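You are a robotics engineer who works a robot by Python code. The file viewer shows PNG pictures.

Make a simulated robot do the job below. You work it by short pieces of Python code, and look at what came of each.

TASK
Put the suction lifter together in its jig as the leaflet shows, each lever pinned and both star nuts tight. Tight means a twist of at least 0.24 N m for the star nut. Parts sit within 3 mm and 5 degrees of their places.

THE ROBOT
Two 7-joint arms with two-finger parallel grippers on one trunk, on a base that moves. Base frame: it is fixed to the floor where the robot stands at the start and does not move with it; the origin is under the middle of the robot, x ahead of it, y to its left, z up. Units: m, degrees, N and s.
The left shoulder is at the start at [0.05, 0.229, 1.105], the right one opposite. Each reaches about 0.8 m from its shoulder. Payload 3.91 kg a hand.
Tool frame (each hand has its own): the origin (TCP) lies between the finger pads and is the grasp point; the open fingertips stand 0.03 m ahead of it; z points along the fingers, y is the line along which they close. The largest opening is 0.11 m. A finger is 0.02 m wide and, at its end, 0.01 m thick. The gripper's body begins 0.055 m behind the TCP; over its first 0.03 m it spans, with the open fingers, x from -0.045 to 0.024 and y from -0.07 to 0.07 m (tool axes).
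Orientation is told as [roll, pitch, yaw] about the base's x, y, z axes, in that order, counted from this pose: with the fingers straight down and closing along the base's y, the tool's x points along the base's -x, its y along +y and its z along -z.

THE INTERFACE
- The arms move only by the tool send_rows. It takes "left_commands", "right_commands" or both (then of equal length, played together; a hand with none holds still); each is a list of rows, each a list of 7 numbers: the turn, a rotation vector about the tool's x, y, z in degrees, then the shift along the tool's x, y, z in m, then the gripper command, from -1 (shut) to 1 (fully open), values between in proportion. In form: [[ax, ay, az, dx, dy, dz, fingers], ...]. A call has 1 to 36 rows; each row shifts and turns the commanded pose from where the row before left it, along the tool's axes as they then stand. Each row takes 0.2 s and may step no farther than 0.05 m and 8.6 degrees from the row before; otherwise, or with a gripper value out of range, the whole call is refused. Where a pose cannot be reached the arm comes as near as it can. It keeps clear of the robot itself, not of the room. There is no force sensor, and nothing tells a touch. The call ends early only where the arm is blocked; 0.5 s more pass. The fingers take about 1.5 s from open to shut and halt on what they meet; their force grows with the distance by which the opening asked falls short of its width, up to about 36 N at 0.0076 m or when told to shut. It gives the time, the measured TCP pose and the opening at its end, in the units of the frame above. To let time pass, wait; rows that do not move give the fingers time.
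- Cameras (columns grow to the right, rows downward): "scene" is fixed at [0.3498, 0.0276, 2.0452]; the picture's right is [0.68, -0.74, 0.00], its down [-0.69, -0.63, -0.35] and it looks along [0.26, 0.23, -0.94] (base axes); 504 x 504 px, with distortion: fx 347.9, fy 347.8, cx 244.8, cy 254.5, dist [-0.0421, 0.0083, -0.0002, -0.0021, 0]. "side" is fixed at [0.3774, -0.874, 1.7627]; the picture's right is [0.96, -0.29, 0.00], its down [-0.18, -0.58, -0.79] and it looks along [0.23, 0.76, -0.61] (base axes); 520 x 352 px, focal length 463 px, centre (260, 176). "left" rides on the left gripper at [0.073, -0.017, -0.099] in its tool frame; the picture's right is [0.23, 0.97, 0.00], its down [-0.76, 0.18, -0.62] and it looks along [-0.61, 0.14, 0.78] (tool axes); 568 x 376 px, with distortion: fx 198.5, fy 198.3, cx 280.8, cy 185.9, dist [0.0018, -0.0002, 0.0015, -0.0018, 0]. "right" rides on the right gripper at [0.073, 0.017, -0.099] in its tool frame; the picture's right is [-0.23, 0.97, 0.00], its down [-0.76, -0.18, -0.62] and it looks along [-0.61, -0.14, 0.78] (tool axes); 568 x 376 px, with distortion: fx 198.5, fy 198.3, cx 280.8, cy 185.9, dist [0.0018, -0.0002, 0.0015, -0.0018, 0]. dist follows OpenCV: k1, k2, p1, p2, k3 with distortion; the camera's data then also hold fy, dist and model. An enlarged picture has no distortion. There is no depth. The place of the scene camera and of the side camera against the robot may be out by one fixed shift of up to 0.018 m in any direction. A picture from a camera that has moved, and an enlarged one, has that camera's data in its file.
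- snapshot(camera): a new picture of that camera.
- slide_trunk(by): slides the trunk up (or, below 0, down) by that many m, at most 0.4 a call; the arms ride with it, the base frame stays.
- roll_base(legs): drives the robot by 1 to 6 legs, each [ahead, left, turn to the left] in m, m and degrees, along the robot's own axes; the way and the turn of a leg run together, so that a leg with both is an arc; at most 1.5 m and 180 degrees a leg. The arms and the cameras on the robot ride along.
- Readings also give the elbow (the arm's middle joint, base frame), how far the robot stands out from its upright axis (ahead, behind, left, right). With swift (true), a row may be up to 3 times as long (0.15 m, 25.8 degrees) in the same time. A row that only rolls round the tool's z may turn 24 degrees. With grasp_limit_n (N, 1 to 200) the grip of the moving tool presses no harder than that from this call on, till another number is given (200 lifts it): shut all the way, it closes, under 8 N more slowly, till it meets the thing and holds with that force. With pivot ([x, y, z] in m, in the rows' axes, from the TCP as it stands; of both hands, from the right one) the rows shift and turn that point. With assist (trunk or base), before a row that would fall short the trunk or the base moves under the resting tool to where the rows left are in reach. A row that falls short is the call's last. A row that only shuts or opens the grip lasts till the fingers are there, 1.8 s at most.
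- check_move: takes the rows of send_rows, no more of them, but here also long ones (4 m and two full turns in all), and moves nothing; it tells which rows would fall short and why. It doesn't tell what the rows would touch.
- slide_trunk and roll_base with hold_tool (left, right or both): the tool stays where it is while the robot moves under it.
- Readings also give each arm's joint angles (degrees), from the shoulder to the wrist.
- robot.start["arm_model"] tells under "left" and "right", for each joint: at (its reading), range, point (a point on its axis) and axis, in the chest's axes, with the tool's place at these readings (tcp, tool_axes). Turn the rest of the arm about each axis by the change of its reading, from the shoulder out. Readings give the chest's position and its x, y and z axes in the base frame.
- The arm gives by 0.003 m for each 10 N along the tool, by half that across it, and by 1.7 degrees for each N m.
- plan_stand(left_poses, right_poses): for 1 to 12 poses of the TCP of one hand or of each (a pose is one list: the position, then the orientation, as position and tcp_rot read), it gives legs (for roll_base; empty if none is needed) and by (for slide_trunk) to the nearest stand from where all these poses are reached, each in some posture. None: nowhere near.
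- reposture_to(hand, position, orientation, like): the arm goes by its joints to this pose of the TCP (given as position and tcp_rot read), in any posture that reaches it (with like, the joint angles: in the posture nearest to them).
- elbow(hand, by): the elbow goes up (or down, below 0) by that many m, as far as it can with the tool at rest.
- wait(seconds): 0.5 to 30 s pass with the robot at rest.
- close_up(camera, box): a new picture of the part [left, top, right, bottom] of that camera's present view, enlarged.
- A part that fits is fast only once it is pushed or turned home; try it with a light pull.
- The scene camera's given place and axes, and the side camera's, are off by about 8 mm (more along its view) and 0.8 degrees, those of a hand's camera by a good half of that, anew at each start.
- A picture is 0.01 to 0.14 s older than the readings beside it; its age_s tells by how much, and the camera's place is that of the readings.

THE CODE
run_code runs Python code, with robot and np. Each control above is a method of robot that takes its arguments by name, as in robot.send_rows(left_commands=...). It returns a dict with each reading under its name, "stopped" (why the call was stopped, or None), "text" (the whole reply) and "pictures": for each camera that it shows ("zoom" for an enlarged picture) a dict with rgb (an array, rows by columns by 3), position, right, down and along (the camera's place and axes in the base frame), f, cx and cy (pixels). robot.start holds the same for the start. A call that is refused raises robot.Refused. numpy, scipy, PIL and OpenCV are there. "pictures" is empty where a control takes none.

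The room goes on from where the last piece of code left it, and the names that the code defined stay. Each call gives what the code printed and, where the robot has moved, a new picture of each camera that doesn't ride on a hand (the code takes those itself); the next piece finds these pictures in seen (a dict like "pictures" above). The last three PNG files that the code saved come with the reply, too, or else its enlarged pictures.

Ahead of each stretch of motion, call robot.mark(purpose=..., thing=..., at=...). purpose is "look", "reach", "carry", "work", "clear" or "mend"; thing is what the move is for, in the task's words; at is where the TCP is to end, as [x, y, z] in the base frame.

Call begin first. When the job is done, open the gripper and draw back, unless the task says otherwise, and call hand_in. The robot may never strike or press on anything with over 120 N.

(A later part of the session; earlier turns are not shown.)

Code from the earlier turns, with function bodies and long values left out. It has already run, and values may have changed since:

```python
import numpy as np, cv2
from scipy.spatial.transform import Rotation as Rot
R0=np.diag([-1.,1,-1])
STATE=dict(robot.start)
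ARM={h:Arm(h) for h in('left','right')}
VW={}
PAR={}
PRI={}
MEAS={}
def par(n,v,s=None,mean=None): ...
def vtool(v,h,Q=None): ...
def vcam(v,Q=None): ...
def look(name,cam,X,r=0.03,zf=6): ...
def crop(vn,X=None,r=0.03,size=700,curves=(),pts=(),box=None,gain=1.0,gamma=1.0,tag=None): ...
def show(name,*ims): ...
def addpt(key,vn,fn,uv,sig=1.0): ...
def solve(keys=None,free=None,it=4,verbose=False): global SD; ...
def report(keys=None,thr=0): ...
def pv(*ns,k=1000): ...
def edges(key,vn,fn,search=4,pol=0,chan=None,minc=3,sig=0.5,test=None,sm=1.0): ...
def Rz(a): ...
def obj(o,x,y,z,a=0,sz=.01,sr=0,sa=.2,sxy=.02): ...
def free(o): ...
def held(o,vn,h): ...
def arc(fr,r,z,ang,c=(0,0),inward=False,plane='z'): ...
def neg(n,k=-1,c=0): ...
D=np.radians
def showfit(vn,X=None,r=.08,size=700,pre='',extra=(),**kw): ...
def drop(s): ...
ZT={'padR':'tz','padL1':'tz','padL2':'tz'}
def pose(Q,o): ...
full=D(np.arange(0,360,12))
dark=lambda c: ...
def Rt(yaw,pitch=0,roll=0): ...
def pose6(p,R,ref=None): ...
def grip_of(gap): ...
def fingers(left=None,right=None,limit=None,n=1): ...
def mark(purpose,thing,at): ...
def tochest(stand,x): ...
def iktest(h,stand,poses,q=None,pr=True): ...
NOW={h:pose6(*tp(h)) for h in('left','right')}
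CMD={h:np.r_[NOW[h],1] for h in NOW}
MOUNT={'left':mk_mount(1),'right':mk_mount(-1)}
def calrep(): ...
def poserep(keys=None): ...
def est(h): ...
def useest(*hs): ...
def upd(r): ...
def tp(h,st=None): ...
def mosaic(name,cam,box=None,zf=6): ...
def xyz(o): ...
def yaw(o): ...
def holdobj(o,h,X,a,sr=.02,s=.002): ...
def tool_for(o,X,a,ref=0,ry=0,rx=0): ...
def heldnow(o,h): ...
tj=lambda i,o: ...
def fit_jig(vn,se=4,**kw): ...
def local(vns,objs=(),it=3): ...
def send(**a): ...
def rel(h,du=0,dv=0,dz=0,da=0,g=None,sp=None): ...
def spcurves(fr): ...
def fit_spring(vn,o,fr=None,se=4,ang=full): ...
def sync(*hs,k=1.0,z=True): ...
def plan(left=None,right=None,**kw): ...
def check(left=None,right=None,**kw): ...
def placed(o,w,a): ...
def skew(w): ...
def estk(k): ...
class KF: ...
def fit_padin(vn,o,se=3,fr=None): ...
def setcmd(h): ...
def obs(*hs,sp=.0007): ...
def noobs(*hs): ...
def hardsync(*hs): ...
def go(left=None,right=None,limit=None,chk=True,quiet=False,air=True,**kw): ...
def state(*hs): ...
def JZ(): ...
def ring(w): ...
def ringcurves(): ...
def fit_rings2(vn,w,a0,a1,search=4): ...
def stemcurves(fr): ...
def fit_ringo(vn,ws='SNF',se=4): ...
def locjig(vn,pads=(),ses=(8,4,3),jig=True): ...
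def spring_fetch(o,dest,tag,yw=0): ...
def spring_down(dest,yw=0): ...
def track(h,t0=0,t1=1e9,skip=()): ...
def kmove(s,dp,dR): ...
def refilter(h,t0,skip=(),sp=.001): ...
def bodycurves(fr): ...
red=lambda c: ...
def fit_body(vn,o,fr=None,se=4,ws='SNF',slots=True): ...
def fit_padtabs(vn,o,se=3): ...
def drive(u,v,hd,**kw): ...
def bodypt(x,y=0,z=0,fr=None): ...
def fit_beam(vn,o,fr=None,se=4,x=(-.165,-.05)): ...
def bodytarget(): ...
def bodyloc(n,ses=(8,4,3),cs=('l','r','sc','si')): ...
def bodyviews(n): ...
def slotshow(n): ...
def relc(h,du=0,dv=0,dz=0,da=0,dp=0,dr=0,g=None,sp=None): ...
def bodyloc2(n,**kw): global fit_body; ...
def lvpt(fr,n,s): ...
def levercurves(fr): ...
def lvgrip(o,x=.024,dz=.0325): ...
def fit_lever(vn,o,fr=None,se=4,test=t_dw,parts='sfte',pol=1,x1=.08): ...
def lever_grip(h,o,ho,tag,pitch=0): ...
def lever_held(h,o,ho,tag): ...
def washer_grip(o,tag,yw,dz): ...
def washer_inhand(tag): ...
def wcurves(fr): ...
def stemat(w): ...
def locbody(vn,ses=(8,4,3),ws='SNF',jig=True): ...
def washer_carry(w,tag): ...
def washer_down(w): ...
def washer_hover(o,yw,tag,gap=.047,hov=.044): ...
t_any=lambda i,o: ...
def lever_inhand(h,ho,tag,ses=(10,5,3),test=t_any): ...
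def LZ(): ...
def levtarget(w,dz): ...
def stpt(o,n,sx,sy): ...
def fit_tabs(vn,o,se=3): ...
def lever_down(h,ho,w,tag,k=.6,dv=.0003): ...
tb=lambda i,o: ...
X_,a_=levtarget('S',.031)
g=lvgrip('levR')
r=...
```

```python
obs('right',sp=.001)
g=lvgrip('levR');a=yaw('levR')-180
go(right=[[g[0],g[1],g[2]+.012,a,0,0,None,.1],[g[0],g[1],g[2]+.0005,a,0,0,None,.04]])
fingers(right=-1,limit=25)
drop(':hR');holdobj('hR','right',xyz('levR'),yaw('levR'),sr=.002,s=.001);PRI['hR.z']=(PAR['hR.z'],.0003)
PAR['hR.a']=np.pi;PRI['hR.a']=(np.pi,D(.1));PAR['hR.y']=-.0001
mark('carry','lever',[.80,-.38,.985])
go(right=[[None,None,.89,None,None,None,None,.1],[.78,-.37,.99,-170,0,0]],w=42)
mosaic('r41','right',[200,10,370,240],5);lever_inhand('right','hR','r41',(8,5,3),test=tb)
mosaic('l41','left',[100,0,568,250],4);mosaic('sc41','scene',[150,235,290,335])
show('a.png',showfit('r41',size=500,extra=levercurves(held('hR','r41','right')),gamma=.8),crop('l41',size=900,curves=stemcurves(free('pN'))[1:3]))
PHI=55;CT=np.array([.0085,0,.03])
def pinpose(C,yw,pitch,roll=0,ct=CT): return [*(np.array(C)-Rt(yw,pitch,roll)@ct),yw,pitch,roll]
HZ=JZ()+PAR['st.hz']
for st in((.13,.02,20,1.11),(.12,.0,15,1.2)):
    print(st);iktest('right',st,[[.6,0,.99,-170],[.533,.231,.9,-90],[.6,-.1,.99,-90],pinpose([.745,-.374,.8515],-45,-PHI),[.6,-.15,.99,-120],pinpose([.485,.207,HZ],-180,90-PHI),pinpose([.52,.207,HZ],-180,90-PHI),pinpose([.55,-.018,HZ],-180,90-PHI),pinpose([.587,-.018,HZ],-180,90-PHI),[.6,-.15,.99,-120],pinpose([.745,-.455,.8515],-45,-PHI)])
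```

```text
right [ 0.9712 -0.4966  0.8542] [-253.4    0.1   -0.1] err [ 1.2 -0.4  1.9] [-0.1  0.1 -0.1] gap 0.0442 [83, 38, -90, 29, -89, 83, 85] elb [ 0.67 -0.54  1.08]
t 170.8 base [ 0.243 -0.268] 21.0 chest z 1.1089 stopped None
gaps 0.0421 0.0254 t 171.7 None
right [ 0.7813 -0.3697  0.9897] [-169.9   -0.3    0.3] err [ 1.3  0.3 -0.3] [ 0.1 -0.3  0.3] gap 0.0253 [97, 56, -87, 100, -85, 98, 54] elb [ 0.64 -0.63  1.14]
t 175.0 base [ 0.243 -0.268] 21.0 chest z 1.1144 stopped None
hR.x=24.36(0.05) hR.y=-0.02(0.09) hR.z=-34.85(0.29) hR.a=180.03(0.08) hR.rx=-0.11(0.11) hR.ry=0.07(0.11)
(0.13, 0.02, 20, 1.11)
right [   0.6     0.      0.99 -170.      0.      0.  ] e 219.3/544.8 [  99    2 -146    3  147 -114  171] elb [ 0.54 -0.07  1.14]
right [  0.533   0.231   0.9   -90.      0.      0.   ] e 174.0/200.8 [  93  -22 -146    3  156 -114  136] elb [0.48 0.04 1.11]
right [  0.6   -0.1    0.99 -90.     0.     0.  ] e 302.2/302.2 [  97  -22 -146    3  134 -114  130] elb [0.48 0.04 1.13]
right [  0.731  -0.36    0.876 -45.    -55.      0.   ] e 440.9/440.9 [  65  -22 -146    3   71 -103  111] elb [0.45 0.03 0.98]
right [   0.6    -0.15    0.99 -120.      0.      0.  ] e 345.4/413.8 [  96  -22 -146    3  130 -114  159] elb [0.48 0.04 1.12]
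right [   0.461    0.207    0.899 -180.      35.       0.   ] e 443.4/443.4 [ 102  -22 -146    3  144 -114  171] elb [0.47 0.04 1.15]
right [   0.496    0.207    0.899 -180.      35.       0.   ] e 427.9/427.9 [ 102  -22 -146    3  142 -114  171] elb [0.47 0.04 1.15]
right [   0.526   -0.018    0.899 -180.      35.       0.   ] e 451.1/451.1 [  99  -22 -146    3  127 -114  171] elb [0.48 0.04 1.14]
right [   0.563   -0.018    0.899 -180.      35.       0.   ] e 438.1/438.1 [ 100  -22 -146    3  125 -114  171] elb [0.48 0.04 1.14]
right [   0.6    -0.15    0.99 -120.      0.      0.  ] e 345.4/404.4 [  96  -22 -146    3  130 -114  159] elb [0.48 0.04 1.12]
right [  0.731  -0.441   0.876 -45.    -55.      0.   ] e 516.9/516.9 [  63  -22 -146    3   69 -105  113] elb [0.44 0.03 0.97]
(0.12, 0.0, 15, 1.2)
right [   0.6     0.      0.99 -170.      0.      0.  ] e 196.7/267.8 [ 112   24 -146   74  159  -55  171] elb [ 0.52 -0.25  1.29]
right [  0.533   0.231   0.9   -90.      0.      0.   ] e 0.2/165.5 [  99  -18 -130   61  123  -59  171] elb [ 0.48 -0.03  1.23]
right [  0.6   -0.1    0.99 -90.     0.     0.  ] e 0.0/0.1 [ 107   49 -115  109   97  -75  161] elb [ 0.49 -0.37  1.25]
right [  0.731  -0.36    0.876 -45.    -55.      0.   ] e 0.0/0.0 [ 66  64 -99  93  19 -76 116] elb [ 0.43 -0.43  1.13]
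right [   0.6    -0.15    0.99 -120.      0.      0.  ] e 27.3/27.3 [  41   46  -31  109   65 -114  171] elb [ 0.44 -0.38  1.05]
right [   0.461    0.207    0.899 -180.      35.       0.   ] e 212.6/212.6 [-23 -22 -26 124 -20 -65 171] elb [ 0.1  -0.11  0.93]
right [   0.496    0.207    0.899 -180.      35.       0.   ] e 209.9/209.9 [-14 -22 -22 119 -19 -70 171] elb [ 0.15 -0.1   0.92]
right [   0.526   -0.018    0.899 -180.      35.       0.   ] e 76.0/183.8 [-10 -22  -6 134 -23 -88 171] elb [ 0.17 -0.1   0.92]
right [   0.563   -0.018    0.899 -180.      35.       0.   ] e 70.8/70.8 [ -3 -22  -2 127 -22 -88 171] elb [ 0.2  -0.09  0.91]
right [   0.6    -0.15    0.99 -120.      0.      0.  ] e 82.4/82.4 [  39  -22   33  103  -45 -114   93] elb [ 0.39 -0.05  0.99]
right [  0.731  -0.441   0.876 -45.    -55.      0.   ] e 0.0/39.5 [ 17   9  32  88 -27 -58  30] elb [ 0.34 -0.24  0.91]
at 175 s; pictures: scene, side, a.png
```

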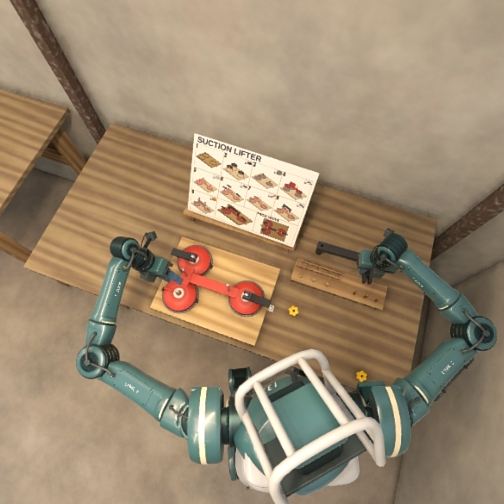

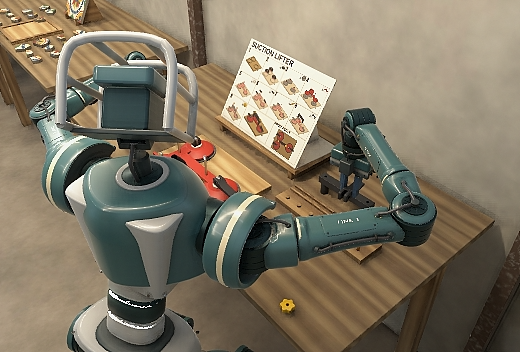

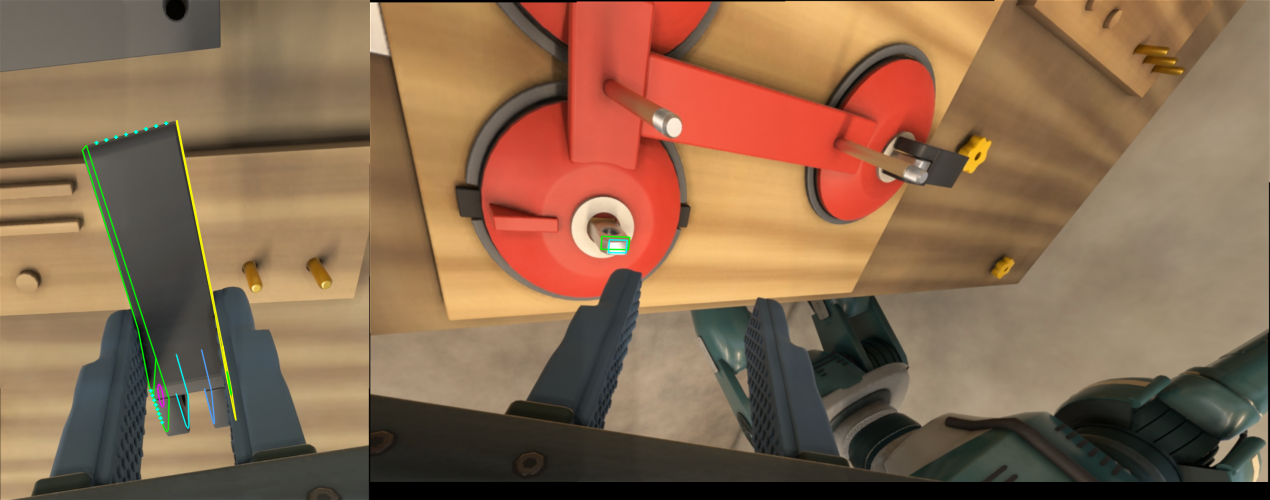

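```python
def iktest(h,stand,poses,q=None,pr=True,ref=None):
    A=ARM[h];q=np.radians(STATE[h+'_joint angles']) if q is None else q;worst=0
    B=Rz(D(stand[2]));o=np.array([stand[0],stand[1],stand[3]]);p,R=A.fk(q)
    prev=pose6(B@p+o,B@R,ref=CMD[h][3]+stand[2]-(STATE['robot x, y, heading'][2]-23) if ref is None else ref)
    for x in poses:
        x=np.array(list(x)+[0]*(6-len(x)),float)
        n=int(max(np.linalg.norm(x[:3]-prev[:3])/.05,np.abs(x[3:]-prev[3:]).max()/12))+1;em=0
        for s in np.linspace(0,1,n+1)[1:]:
            q,e=A.ik(*tochest(stand,prev+s*(x-prev)),q,it=25,center=.1);em=max(em,e)
        prev=x;worst=max(worst,em);J=A.fk(q,True)[3]
        if pr: print(np.round(x,2),'e %.0f/%.0f'%(e*1e3,em*1e3),np.round(np.degrees(q)).astype(int),'elb',np.round(B@J[3]+o,2),'wr(chest)',np.round(J[5],2))
    return q,worst
for st in((.13,.02,20,1.11),(.10,-.03,15,1.11)):
    print(st);iktest('right',st,[[.6,0,.99,-150],[.533,.231,.9,-90],[.6,-.1,.99,-90],pinpose([.745,-.374,.8515],-45,-PHI),[.6,-.15,.99,-120],pinpose([.485,.207,HZ],-180,90-PHI),pinpose([.52,.207,HZ],-180,90-PHI),pinpose([.55,-.018,HZ],-180,90-PHI),pinpose([.587,-.018,HZ],-180,90-PHI),[.6,-.15,.99,-120],pinpose([.745,-.455,.8515],-45,-PHI)])
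for st in((.25,.05,20,1.11),):
    print(st);iktest('right',st,[[.7,-.2,.99,-90],pinpose([.745,-.455,.8515],-45,-PHI),[.7,-.1,1.0,0,0],pinpose([.715,.207,HZ],0,90-PHI),pinpose([.68,.207,HZ],0,90-PHI),[.7,-.1,1.0,0,0],[.868,-.293,.89,-90],[.6,.127,.95,-90]])
show('a.png',np.zeros((8,8,3),np.uint8))
```

```text
(0.13, 0.02, 20, 1.11)
[   0.6     0.      0.99 -150.      0.      0.  ] e 0/0 [105  45 -95 107 -79  92  52] elb [ 0.54 -0.29  1.17] wr(chest) [ 0.43 -0.18  0.07]
[  0.53   0.23   0.9  -90.     0.     0.  ] e 0/0 [  95    2 -100   79  -83   81    6] elb [ 0.54 -0.07  1.13] wr(chest) [ 0.45  0.06 -0.02]
[  0.6   -0.1    0.99 -90.     0.     0.  ] e 0/0 [109  63 -99 115 -79  94 -18] elb [ 0.49 -0.38  1.16] wr(chest) [ 0.4  -0.27  0.07]
[  0.73  -0.36   0.88 -45.   -55.     0.  ] e 0/0 [  83   82 -106  107 -154   80  -71] elb [ 0.42 -0.44  1.1 ] wr(chest) [ 0.37 -0.42 -0.13]
[   0.6    -0.15    0.99 -120.      0.      0.  ] e 0/0 [104  72 -93 117 -81  98   5] elb [ 0.46 -0.41  1.14] wr(chest) [ 0.38 -0.32  0.07]
[   0.46    0.21    0.9  -180.     35.      0.  ] e 0/0 [ 101   -7 -108  106 -110   93  134] elb [ 0.52 -0.02  1.16] wr(chest) [ 0.27  0.1  -0.06]
[   0.5     0.21    0.9  -180.     35.      0.  ] e 0/0 [ 101   -4 -109  103 -111   90  130] elb [ 0.53 -0.04  1.16] wr(chest) [ 0.31  0.09 -0.06]
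[   0.53   -0.02    0.9  -180.     35.      0.  ] e 0/0 [ 102   40 -116  143 -128   91  126] elb [ 0.55 -0.27  1.15] wr(chest) [ 0.26 -0.13 -0.06]
[   0.56   -0.02    0.9  -180.     35.      0.  ] e 0/0 [ 100   45 -114  137 -130   88  117] elb [ 0.54 -0.29  1.14] wr(chest) [ 0.29 -0.15 -0.06]
[   0.6    -0.15    0.99 -120.      0.      0.  ] e 0/0 [104  72 -93 117 -81  98   5] elb [ 0.46 -0.41  1.14] wr(chest) [ 0.38 -0.32  0.07]
[  0.73  -0.44   0.88 -45.   -55.     0.  ] e 0/0 [  77   90 -100  102 -155   68  -77] elb [ 0.38 -0.46  1.1 ] wr(chest) [ 0.34 -0.5  -0.13]
(0.1, -0.03, 15, 1.11)
[   0.6     0.      0.99 -150.      0.      0.  ] e 0/0 [104  27 -97  89 -77  90  46] elb [ 0.51 -0.29  1.18] wr(chest) [ 0.49 -0.1   0.07]
[  0.53   0.23   0.9  -90.     0.     0.  ] e 0/0 [ 92 -16 -98  49 -83  84 -10] elb [ 0.46 -0.06  1.12] wr(chest) [ 0.49  0.14 -0.02]
[  0.6   -0.1    0.99 -90.     0.     0.  ] e 0/0 [ 107   44 -100  100  -77   90  -20] elb [ 0.48 -0.37  1.18] wr(chest) [ 0.46 -0.2   0.07]
[  0.73  -0.36   0.88 -45.   -55.     0.  ] e 0/0 [  92   62 -116   98 -148   81  -67] elb [ 0.43 -0.45  1.11] wr(chest) [ 0.45 -0.35 -0.13]
[   0.6    -0.15    0.99 -120.      0.      0.  ] e 0/0 [ 107   53 -100  104  -79   92    5] elb [ 0.46 -0.41  1.17] wr(chest) [ 0.45 -0.25  0.07]
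[   0.46    0.21    0.9  -180.     35.      0.  ] e 0/0 [  98  -17 -106   87 -112   89  121] elb [ 0.46 -0.06  1.14] wr(chest) [ 0.3   0.16 -0.06]
[   0.5     0.21    0.9  -180.     35.      0.  ] e 0/0 [  97  -14 -107   83 -113   87  116] elb [ 0.47 -0.07  1.14] wr(chest) [ 0.34  0.15 -0.06]
[   0.53   -0.02    0.9  -180.     35.      0.  ] e 0/0 [ 102   26 -113  127 -124   86  121] elb [ 0.51 -0.28  1.16] wr(chest) [ 0.31 -0.07 -0.06]
[   0.56   -0.02    0.9  -180.     35.      0.  ] e 0/0 [ 100   29 -112  121 -125   83  113] elb [ 0.51 -0.3   1.15] wr(chest) [ 0.34 -0.08 -0.06]
[   0.6    -0.15    0.99 -120.      0.      0.  ] e 0/0 [106  53 -98 104 -79  92   5] elb [ 0.46 -0.41  1.16] wr(chest) [ 0.45 -0.25  0.07]
[  0.73  -0.44   0.88 -45.   -55.     0.  ] e 0/0 [  89   72 -111   95 -151   72  -75] elb [ 0.39 -0.49  1.1 ] wr(chest) [ 0.43 -0.43 -0.13]
(0.25, 0.05, 20, 1.11)
[  0.7   -0.2    0.99 -90.     0.     0.  ] e 0/0 [101  87 -87 121 -82 102 -36] elb [ 0.51 -0.43  1.12] wr(chest) [ 0.34 -0.39  0.07]
[  0.73  -0.44   0.88 -45.   -55.     0.  ] e 0/0 [  55  110  -91  122 -163   63  -64] elb [ 0.41 -0.45  1.16] wr(chest) [ 0.22 -0.48 -0.13]
[ 0.7 -0.1  1.   0.   0.   0. ] e 0/0 [  77   67  -59  120  -84  109 -107] elb [ 0.6  -0.36  1.09] wr(chest) [ 0.37 -0.29  0.08]
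[ 0.74  0.21  0.9   0.   35.    0.  ] e 0/0 [  86    0  -96   35  -58  104 -123] elb [ 0.66 -0.02  1.09] wr(chest) [ 0.62 -0.06 -0.06]
[ 0.7   0.21  0.9   0.   35.    0.  ] e 0/0 [  87    6  -96   52  -57   98 -114] elb [ 0.67 -0.06  1.09] wr(chest) [ 0.58 -0.05 -0.06]
[ 0.7 -0.1  1.   0.   0.   0. ] e 0/0 [ 110   70  -97  120  -78   97 -109] elb [ 0.58 -0.37  1.15] wr(chest) [ 0.37 -0.29  0.08]
[  0.87  -0.29   0.89 -90.     0.     0.  ] e 0/0 [ 87  72 -92  73 -89  85 -69] elb [ 0.58 -0.38  1.1 ] wr(chest) [ 0.46 -0.53 -0.03]
[  0.6    0.13   0.95 -90.     0.     0.  ] e 0/0 [102  26 -97 116 -81  84  19] elb [ 0.68 -0.16  1.17] wr(chest) [ 0.36 -0.05  0.03]
at 175 s; pictures: a.png
```

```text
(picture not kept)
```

```python
locbody('l41')
for se in(4,3):
    for vn in('l41','sc41'): fit_tabs(vn,'pN',se)
X_,a_=levtarget('N',.031);t=tool_for('hR',X_,a_,-90);print(t);mark('carry','lever',t)
r=drive(.10,.0,18)
if not r['stopped']:
    r=go(right=[[t[0]+.01,t[1]-.04,.99,t[3],0,0],[t[0],t[1],.975,t[3],0,0],[t[0],t[1],t[2]+.01,t[3],0,0,None,.1],list(t)+[None,.03]])
    mosaic('r42','right',[0,0,568,260],4);locbody('r42');useest('right')
    print(heldnow('hR','right')-np.r_[X_,a_-360,0,0])
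    mosaic('l42','left',[280,0,568,250],5)
    show('a.png',showfit('r42',size=900),crop('r42',xyz('pN')+[0,0,.06],.025,450,gamma=.7,curves=stemcurves(free('pN'))[1:3]+levercurves(held('hR','r42','right'))))
    show('b.png',crop('l42',size=600),crop('l42',xyz('pN')+[0,0,.055],.04,500,gamma=.7,curves=stemcurves(free('pN'))[1:3]+levercurves(held('hR','l42','right'))))
```

```text
rms 0.47
[  0.5329   0.2321   0.9333 -89.992    0.0691  -0.1058]
left [0.4259 0.4732 1.0012] [178.1  -0.3  29.9] err [0. 0. 0.] [0. 0. 0.] gap 0.0421 [82, 64, -70, 82, -65, 103, 3] elb [0.14 0.54 1.1 ]
right [ 0.6325 -0.1271  0.9907] [-172.7   -0.2    0.3] err [0. 0. 0.] [0. 0. 0.] gap 0.0253 [97, 57, -87, 100, -85, 98, 55] elb [ 0.48 -0.38  1.14]
t 178.2 base [ 0.099 -0.001] 18.2 chest z 1.1145 stopped None
right [0.5322 0.2317 0.9307] [-90.   0.  -0.] err [-0.7 -0.4 -2.6] [-0.  -0.   0.1] gap 0.0253 [92, -4, -89, 66, -89, 91, -2] elb [ 0.5  -0.07  1.12]
t 182.1 base [ 0.099 -0.001] 18.3 chest z 1.1052 stopped None
rms 0.44
[ 0.0005 -0.0001 -0.003   0.0363  0.0278 -0.0758]
at 182 s; pictures: scene, side, a.png, b.png
```

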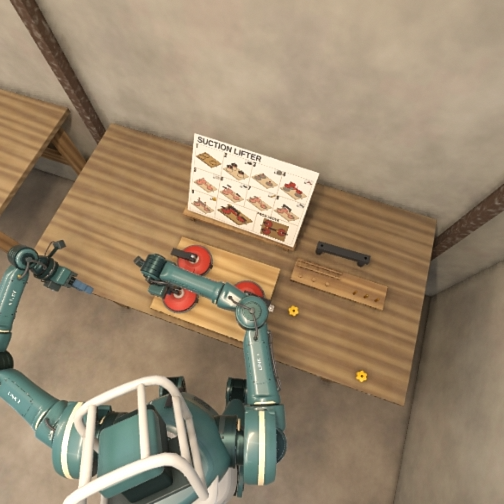

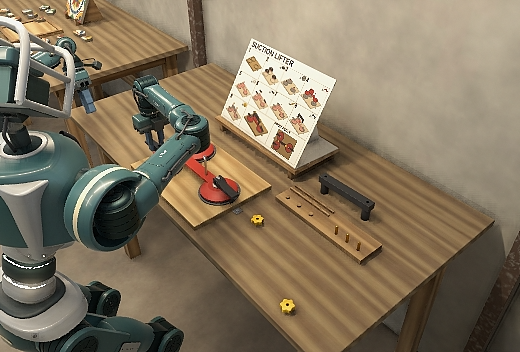

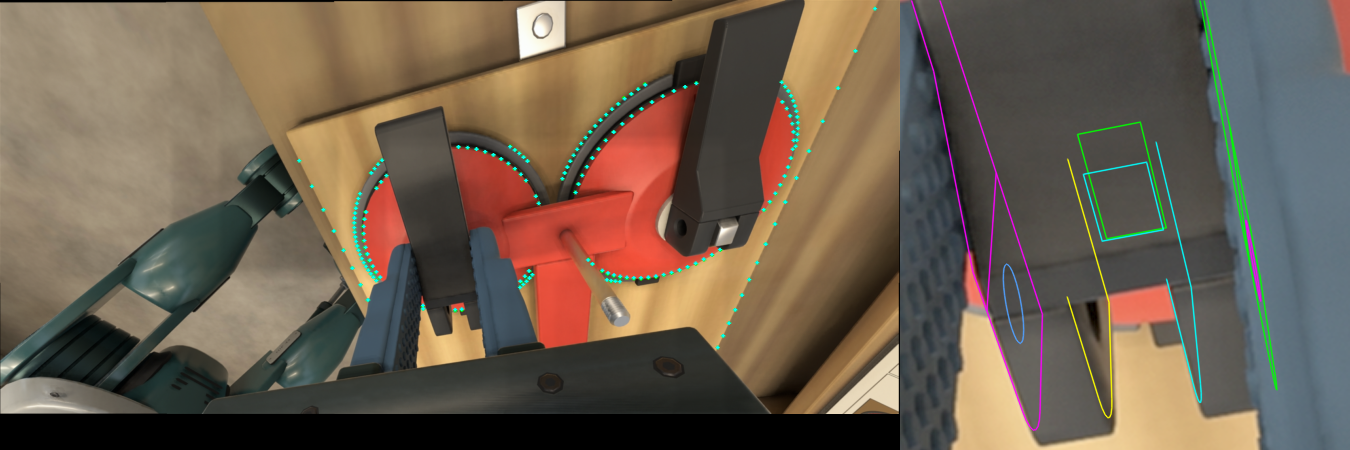

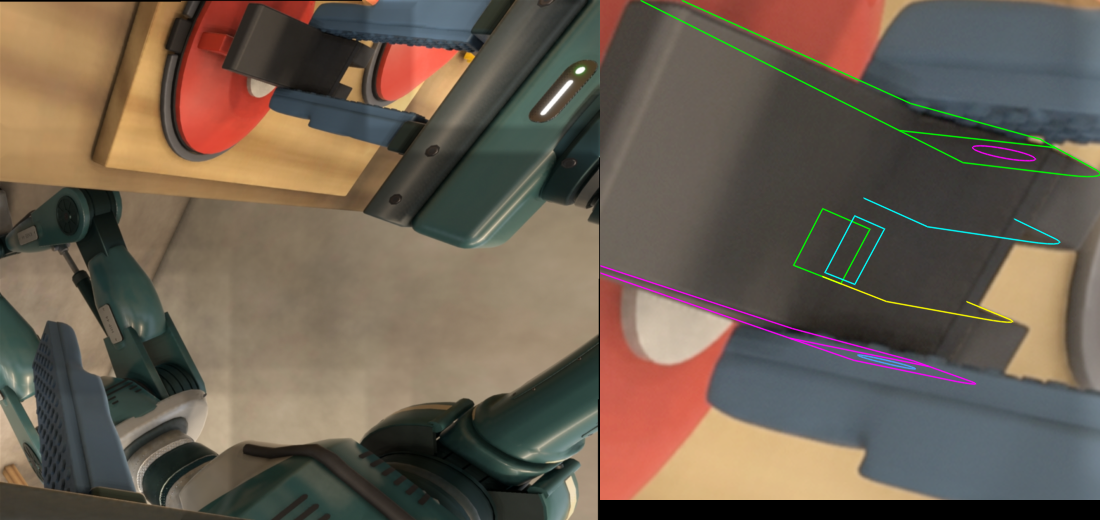

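```python
def lever_down(h,ho,w,tag,k=.6,dv=.0003):
    X_,a_=levtarget(w,0);X_[1]+=dv*(1 if w!='S' else -1);useest(h);e=X_-heldnow(ho,h)[:3];print('corr',np.round(e,4))
    obs(h,sp=.001);t=tool_for(ho,X_,a_,NOW[h][3]);c=CMD[h]
    xy=k*(c[:2]+e[:2])+(1-k)*t[:2]
    r=go(**{h:[[*xy,c[2]-.002,*t[3:],None,.008],[*xy,c[2]-.012,None,None,None,None,.012],[*xy,t[2]+.003,None,None,None,None,.03],[*xy,t[2]-.0005,None,None,None,None,.012]]},blend=1,air=False,quiet=True)
    mosaic(tag,h,[0,0,568,260],4);locbody(tag);useest(h);state(h)
    print('lever off',np.round(heldnow(ho,h)-np.r_[levtarget(w,0)[0],a_,0,0],4))
    show('a.png',showfit(tag,size=900),crop(tag,xyz('p'+w)+[0,0,.05],.025,450,gamma=.7,curves=stemcurves(free('p'+w))[1:3]+levercurves(held(ho,tag,h))[:2]))
lever_down('right','hR','N','r43',k=.5,dv=.0003)
```

```text
corr [-0.0005  0.0004 -0.028 ]
rms 0.44
right [0.5321 0.2327 0.9027] [-90.    0.1  -0. ] err [-0.8  0.3  0.9] [0.  0.  0.1] gap 0.0253 [89, -4, -91, 66, -90, 88, -2] elb [ 0.5  -0.07  1.1 ]
t 184.8 base [ 0.099 -0.001] 18.3 chest z 1.1052 stopped None
lever off [  -0.0008    0.0006    0.0004 -359.9697   -0.0215   -0.1045]
at 185 s; pictures: scene, side, a.png
```

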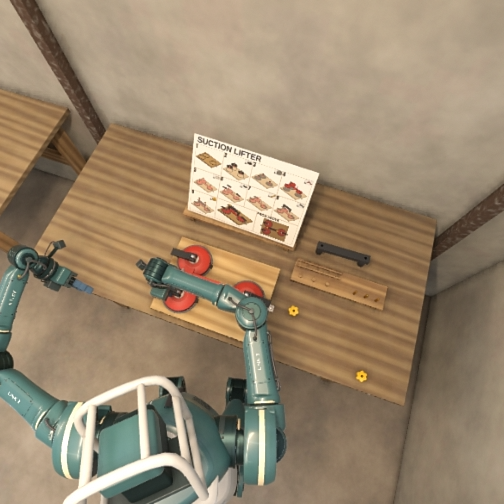

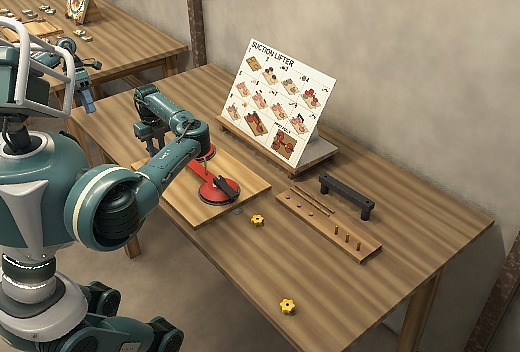

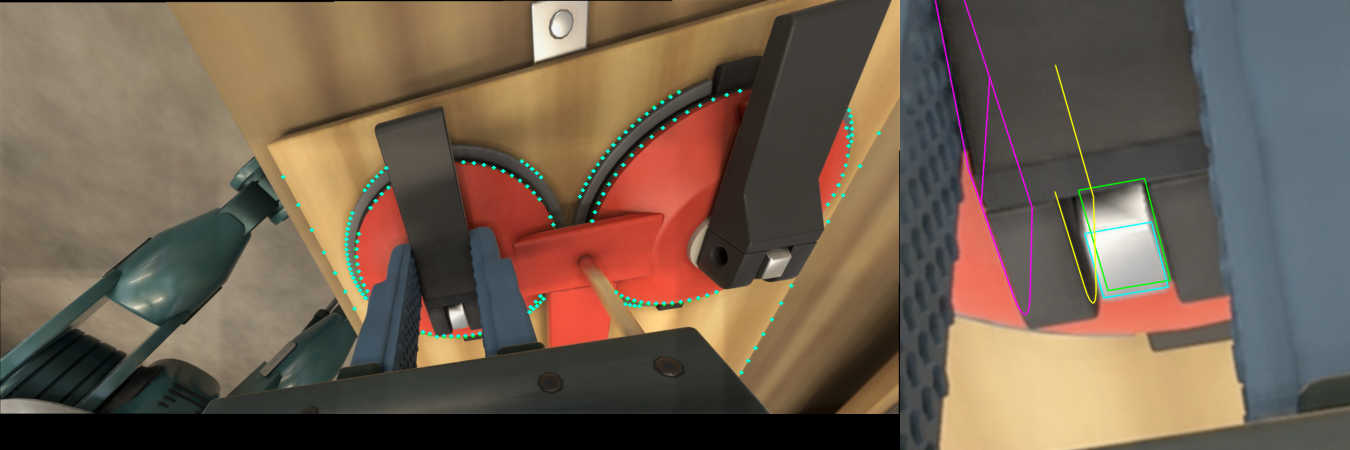

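```python
par('pin.r',.004,.0005);par('pin.top',.8632,.002);par('pin.re',.0026,.0005);par('pin.L',.04,.002)
for o in('p1','p2','p3'):
    obj(o,PAR['c_'+o+'.x'],PAR['c_'+o+'.y'],.863,sa=0,sr=.03);ZT[o]='pin.top'
brass=lambda c:(c[:,2]<.42*c[:,1]+6)&(c[:,0]>c[:,1])&(c[:,0]<2.2*c[:,1])&(c[:,0]>40)
def pinside(vn,fr,sgn,s):
    s=np.asarray(s)[:,None]
    def fn(Q):
        p,R=fr(Q);a=R[:,2];c=vcam(VW[vn],Q)[0];w=c-p;w=w-a*(w@a);dist=np.linalg.norm(w);w/=dist;n=sgn*np.cross(a,w);k=Q['pin.r']/dist
        nn=n*np.sqrt(1-k*k)+w*k;X=p+s*a+Q['pin.r']*nn;return X,X+1e-4*a,X+1e-4*nn
    return fn
def fit_pin(vn,o,fr=None,se=4,s=(-.006,-.025),top=True,test=lambda i,o:brass(i)&~brass(o),**kw):
    fr=fr or free(o);n=0
    for sg in(1,-1): n+=edges(vn+':'+o+':side%d'%sg,vn,pinside(vn,fr,sg,np.linspace(*s,12)),search=se,test=test,minc=2,**kw)
    return n
def pincurves(vn,fr,L=None):
    p,R=fr(PAR);a=np.linspace(0,2*np.pi,30);L=L or PAR['pin.L']
    return [pinside(vn,fr,sg,[-.005,-L+.005])(PAR)[0] for sg in(1,-1)]+[np.c_[PAR['pin.re']*np.cos(a),PAR['pin.re']*np.sin(a),0*a+z]@R.T+p for z in(0,-L)]
mosaic('si43','side',[320,215,385,260])
for se in(8,4,3):
    for o in('p1','p2','p3'):
        for vn in('sc0','si0','r7','r30p','si43'): fit_pin(vn,o,se=se)
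        edges('r30p:%s:top'%o,'r30p',arc(free(o),'pin.re',0,full),search=se,pol=-1,chan=[.5,.5,0])
        addpt('sc0:%s:c'%o,'sc0',lambda Q,o=o:pose(Q,o)[0],MEAS['click:sc_rack:'+o]['m'][0],1.5)
    ks=[k for k in MEAS if any(':%s:'%o in k for o in('p1','p2','p3'))];solve(ks,free=lambda n:n.split('.')[0] in('pin','p1','p2','p3'))
report(ks,.6);pv('pin.r','pin.top','pin.re',*[o+t for o in('p1','p2','p3') for t in('.x','.y','.rx','.ry')])
show('a.png',*[crop(vn,xyz('p2')-[0,0,.012],.024,370,curves=pincurves(vn,free('p2'))) for vn in('sc0','si43','r7','r30p')])
```

```text
sc0:p1:side1 11 med 0.75 mean 0.27
   r7:p2:side1 12 med 0.76 mean 0.75
   r7:p2:side-1 12 med 0.80 mean 0.79
   r30p:p2:side1 11 med 0.95 mean -0.90
   sc0:p2:c 2 med 0.61 mean -0.61
   r30p:p3:top 20 med 0.75 mean -0.24
pin.r=3.94(0.01) pin.top=862.12(0.10) pin.re=2.68(0.01) p1.x=743.91(0.03) p1.y=-373.36(0.02) p1.rx=-0.26(0.09) p1.ry=-0.03(0.14) p2.x=743.79(0.03) p2.y=-413.37(0.04) p2.rx=-0.21(0.15) p2.ry=-0.01(0.13) p3.x=743.75(0.03) p3.y=-453.54(0.07) p3.rx=0.23(0.24) p3.ry=-0.02(0.12)
at 185 s; pictures: a.png
```

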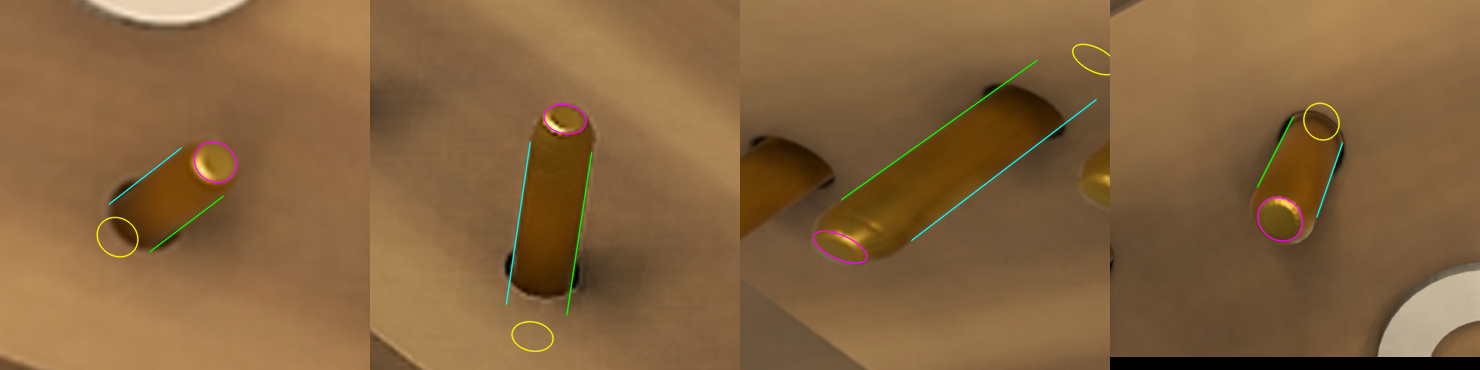

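```python
def boxc(p,R,lo,hi):
    c=np.array([[x,y,z] for x in(lo[0],hi[0]) for y in(lo[1],hi[1]) for z in(lo[2],hi[2])])@R.T+p
    return c[[0,1,3,2,0,4,5,1,5,7,3,7,6,2,6,4]]
def handboxes(p,R,h):
    return [boxc(p+R@MOUNT[h][0],R@MOUNT[h][1],(-.016,-.016,-.03),(.016,.016,0)),boxc(p,R,(-.045,-.07,-.085),(.024,.07,-.055)),boxc(p,R,(-.06,-.03,-.145),(-.03,.03,-.08)),boxc(p,R,(-.045,-.045,-.235),(.045,.045,-.145))]
mosaic('si44','side',[125,65,200,160]);mosaic('sc44','scene',[125,235,200,300])
ims=[]
for vn,h in(('si0','left'),('si44','right'),('sc44','right')):
    p,R=vtool(VW[vn],h);ims.append(crop(vn,p-R[:,2]*.11,.14,500,curves=handboxes(p,R,h),gamma=.75))
show('a.png',*ims)
```

```text
at 185 s; pictures: a.png
```

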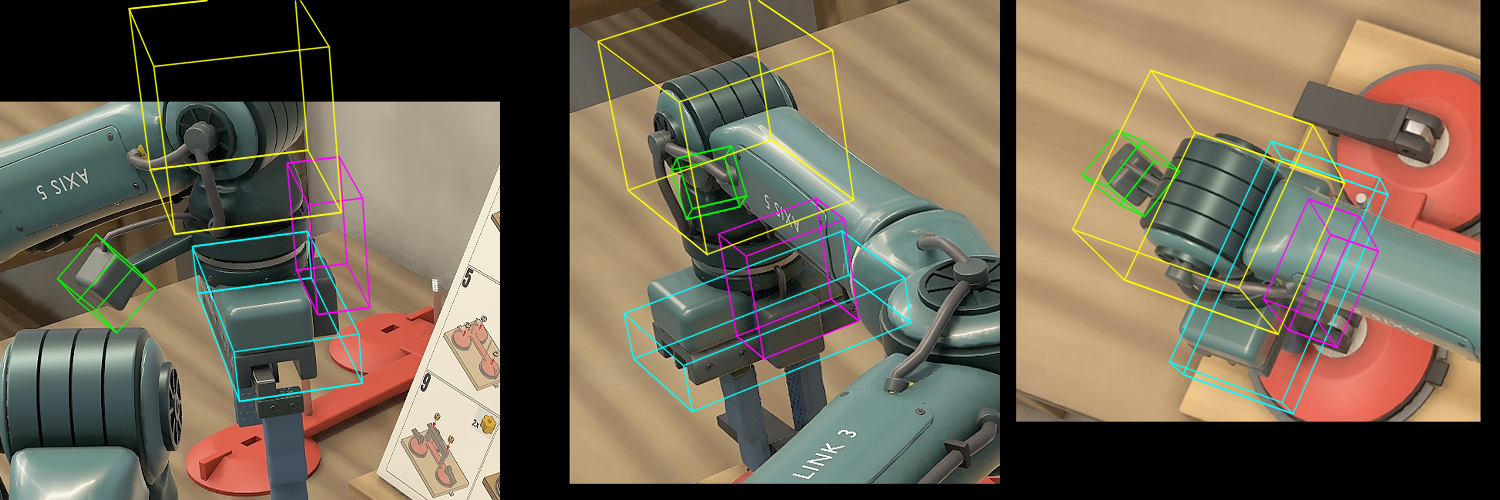

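```python
LH=.0125
def pinC(o): return xyz(o)-[0,0,LH]
x=pinpose(pinC('p1'),-45,-PHI);print(np.round(x,4),'lowest',[round(b[:,2].min(),3) for b in handboxes(np.array(x[:3]),Rt(*x[3:]),'right')])
xf=pinpose([.716,.207,HZ],0,90-PHI)
def leafgap(P): return (.845-(.304-P[:,1])*.057+(P[:,2]-.8707)*.54-P[:,0])*.88
print('leaflet gap',[round(leafgap(b).min(),3) for b in handboxes(np.array(xf[:3]),Rt(*xf[3:]),'right')])
mark('clear','lever',[.55,.15,.985]);fingers(right=grip_of(.042))
mark('reach','pin',x)
wp=[[None,None,.915,None,None,None,None,.06],[None,None,.985],[.60,.0,.99,-75,-10,0,grip_of(.022)],[x[0]-.03,x[1]+.05,.945,-45,-PHI,0],[x[0],x[1],x[2]+.03,-45,-PHI,0],list(x)+[None,.04]]
X,_=plan(right=wp);print('min z',[round(min(b[:,2].min() for b in handboxes(q[:3],Rt(*q[3:6]),'right')),3) for q in X['right'][::2]])
r=go(right=wp)
def pinviews(n,X):
    look('r%d'%n,'right',X,.03,6);look('sc%d'%n,'scene',X,.03);look('si%d'%n,'side',X,.03)
if r:
    pinviews(45,xyz('p1')-[0,0,.01]);mosaic('sc45j','scene',[150,235,290,335]);mosaic('l45','left',[200,0,450,120],6)
    def fingercurves(vn,h):
        p,R=vtool(VW[vn],h);g=VW[vn]['gap'][h]/2+PAR['fg.y'];return [np.array([[.0097,s*g,-.01],[.0097,s*g,.03],[-.0097,s*g,.03],[-.0097,s*g,-.01]])@R.T+p for s in(1,-1)]
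    show('a.png',*[crop(vn,xyz('p1')-[0,0,.01],.03,480,curves=pincurves(vn,free('p1'))[:3]+fingercurves(vn,'right'),gamma=.8) for vn in('r45','sc45','si45')])
    show('b.png',crop('sc45j',size=700),crop('l45',xyz('pN')+[0,.02,.04],.06,500,gamma=.7))
```

```text
[  0.73    -0.3594   0.8738 -45.     -55.       0.    ] lowest [np.float64(0.85), np.float64(0.886), np.float64(0.944), np.float64(0.92)]
leaflet gap [np.float64(0.147), np.float64(0.043), np.float64(0.023), np.float64(0.027)]
gaps 0.0421 0.0424 t 185.3 None
min z [np.float64(0.96), np.float64(1.004), np.float64(1.04), np.float64(1.04), np.float64(1.04), np.float64(1.032), np.float64(1.013), np.float64(0.981), np.float64(0.946), np.float64(0.907), np.float64(0.874), np.float64(0.858), np.float64(0.85)]
right [ 0.7291 -0.3583  0.8726] [-45.4 -55.    0.1] err [-0.9  1.1 -1.2] [-0.4  0.   0.1] gap 0.0219 [98, 70, -124, 100, -149, 78, -66] elb [ 0.43 -0.43  1.12]
t 190.6 base [ 0.099 -0.001] 18.3 chest z 1.1093 stopped None
at 191 s; pictures: scene, side, a.png, b.png
```

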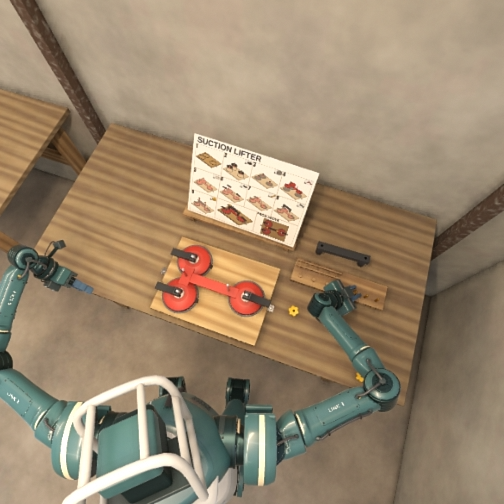

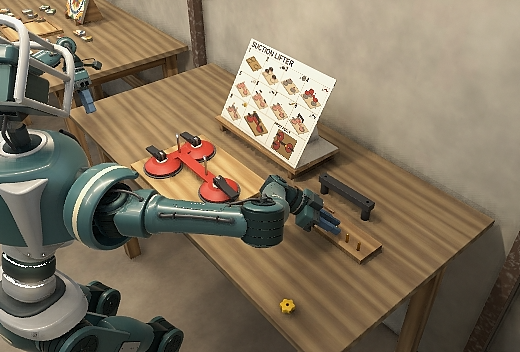

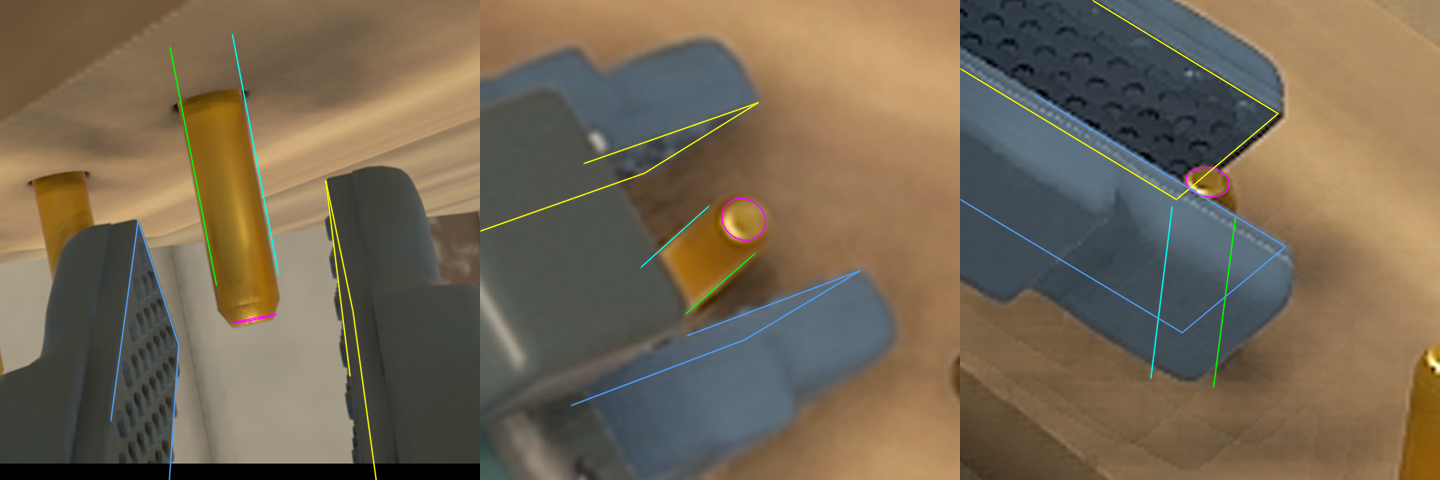

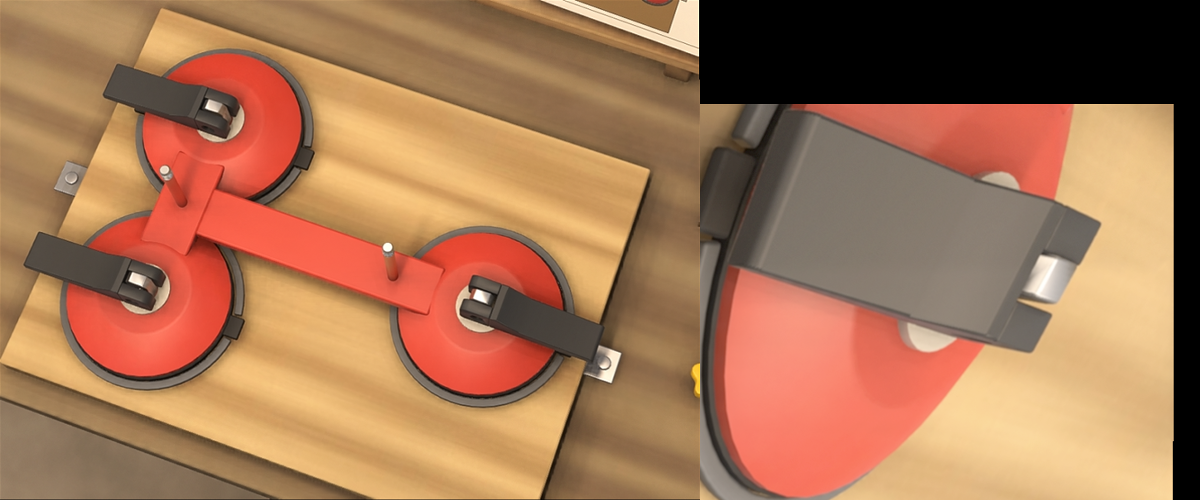

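```python
def pin_loc(n,os_):
    vn='r%d'%n
    for se in(8,4,3):
        for o in os_: fit_pin(vn,o,se=se,test=lambda i,o:(i[:,2]<.55*i[:,1])&(o[:,2]>i[:,2]+12)&(i[:,0]>i[:,1]))
        local([vn])
    useest('right');p,R=est('right');o=os_[0];print('pin top in tool',np.round(R.T@(xyz(o)-p)*1e3,2),'wanted',np.round((CT-LH*np.array([np.sin(D(PHI)),0,np.cos(D(PHI))]))*1e3,2))
pin_loc(45,['p1','p2']);obs('right',sp=.001)
def pin_take(o,n):
    fingers(right=-1,limit=200)
    drop(':hP');p,R=est('right');R=R@R0;q=R.T@(xyz(o)-p);e=Rot.from_matrix(R.T@Rz(D(NOW['right'][3]))).as_euler('ZYX')
    obj('hP',q[0],-.0001,q[2],0,sz=.0007,sxy=.0007,sa=0);par('hP.ry',e[1],.02);par('hP.rx',0,.005)
    c=CMD['right'];mark('carry','pin',[c[0],c[1],c[2]+.03])
    go(right=[relc('right',dz=.012,sp=.025),relc('right',dz=.03,sp=.06)],blend=1.5)
    X=held('hP','tmpv','right') if False else None
    p,R=est('right');Xc=p+R@R0@pose(PAR,'hP')[0]-[0,0,.02];pinviews(n,Xc)
    show('a.png',*[crop(vn,Xc,.03,480,curves=pincurves(vn,held('hP',vn,'right'))+fingercurves(vn,'right'),gamma=.8) for vn in('r%d'%n,'sc%d'%n,'si%d'%n)])
    pv('hP.x','hP.y','hP.z','hP.ry')
pin_take('p1',46)
```

```text
pin top in tool [-3.43 -0.38 23.15] wanted [-1.74  0.   22.83]
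gaps 0.0421 0.0067 t 191.4 None
right [ 0.7289 -0.3587  0.9026] [-45.3 -54.8   0.1] err [-0.6  0.2 -0.4] [-0.3  0.2  0.1] gap 0.0067 [102, 72, -122, 103, -147, 80, -71] elb [ 0.42 -0.44  1.12]
t 192.9 base [ 0.099 -0.001] 18.3 chest z 1.1093 stopped None
hP.x=3.63(0.00) hP.y=-0.10(0.00) hP.z=-23.37(0.00) hP.ry=54.90(0.00)
at 193 s; pictures: scene, side, a.png
```

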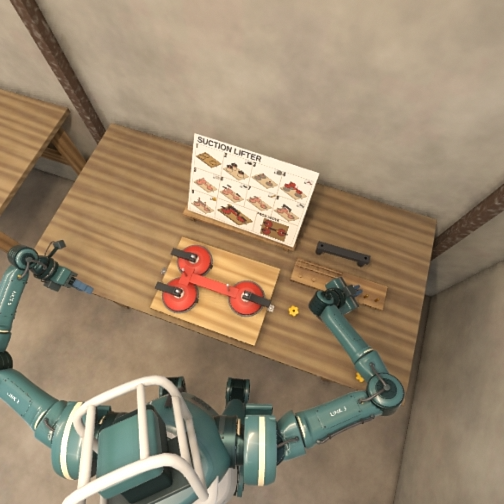

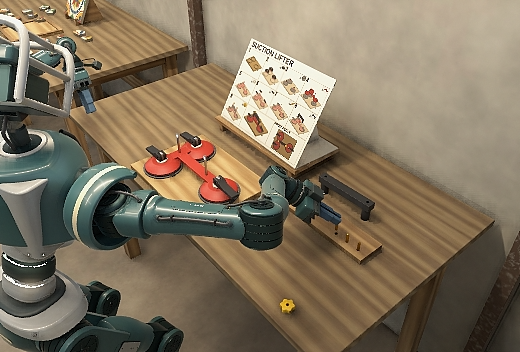

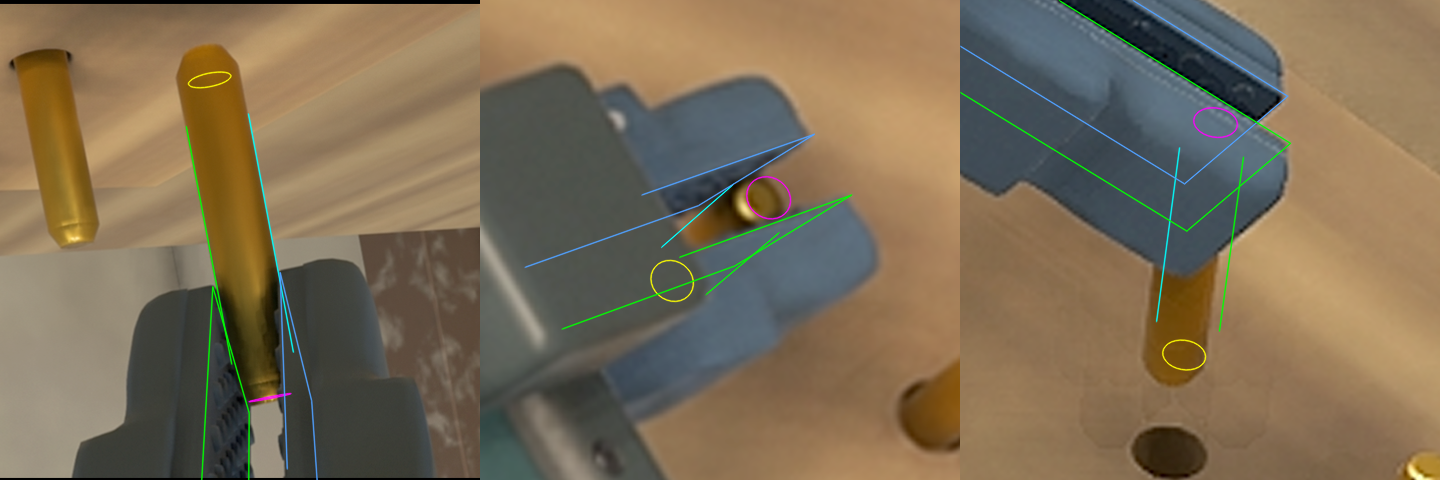

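```python
par('pin.L',.043,.001)
tp2=lambda i,o:(i[:,2]<.55*i[:,1])&(o[:,2]>i[:,2]+10)&(i[:,0]>i[:,1])
def pin_tip_edges(vn,fr,se):
    p,R=fr(PAR);w=R.T@(vcam(VW[vn])[0]-p+R[:,2]*.043);a0=np.arctan2(w[1],w[0])+(0 if w[2]>0 else np.pi)
    def fn(Q):
        X,Xt,Xo=arc(fr,'pin.re',neg('pin.L'),a0+D(np.arange(-40,41,10)))(Q);return X,Xt,X-1e-4*fr(Q)[1][:,2]
    return edges(vn+':hP:tip',vn,fn,search=se,test=tp2,minc=2)
def pin_inhand(n,extra=()):
    vs=['r%d'%n,'si%d'%n,'sc%d'%n]
    for se in(12,6,3):
        fit_pin(vs[0],'hP',held('hP',vs[0],'right'),se,s=(-.016,-.038),test=tp2);pin_tip_edges(vs[0],held('hP',vs[0],'right'),3*se)
        fit_pin(vs[1],'hP',held('hP',vs[1],'right'),min(se,6),s=(-.028,-.039),test=tp2);pin_tip_edges(vs[1],held('hP',vs[1],'right'),se)
        edges(vs[2]+':hP:top',vs[2],arc(held('hP',vs[2],'right'),'pin.re',0,D(np.arange(90,271,12))),search=min(se,5),pol=-1,chan=[.5,.5,0])
        for o in extra: fit_pin(vs[0],o,se=se,test=tp2)
        local(vs,['hP'] + (['pin'] if False else []))
    report([k for k in MEAS if MEAS[k]['v'] in vs]);pv('hP.x','hP.y','hP.z','hP.ry','hP.rx');poserep([VW[vs[0]]['key']['right']])
    p,R=held('hP',vs[0],'right')(PAR);Xc=p-R[:,2]*.02
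    show('a.png',*[showfit(vn,Xc,.03,480,extra=pincurves(vn,held('hP',vn,'right'))+fingercurves(vn,'right'),gamma=.8) for vn in vs])
PAR['hP.x']-=.001;PRI['hP.x']=(PAR['hP.x'],.002);PRI['hP.z']=(PAR['hP.z'],.002)
pin_inhand(46,['p2'])
```

```text
r46:hP:side1 12 med 0.14 mean -0.01
   r46:hP:side-1 12 med 0.11 mean -0.01
   si46:hP:side1 12 med 0.25 mean 0.25
   si46:hP:side-1 12 med 0.23 mean 0.24
   si46:hP:tip 9 med 0.02 mean 0.01
   sc46:hP:top 16 med 0.20 mean 0.30
   r46:p2:side1 12 med 0.24 mean 0.29
   r46:p2:side-1 12 med 0.26 mean 0.34
   r46:hP:tip 9 med 0.11 mean 0.01
hP.x=3.16(0.13) hP.y=-0.04(0.06) hP.z=-23.20(0.34) hP.ry=54.81(0.25) hP.rx=-0.16(0.10)
right@192.90_ est-pic [-0.5  1.3  0.1] [ 0.04 -0.    0.1 ] read-pic [-0.2  1.5 -0.3] [ 0.   -0.03  0.26]
at 193 s; pictures: a.png
```

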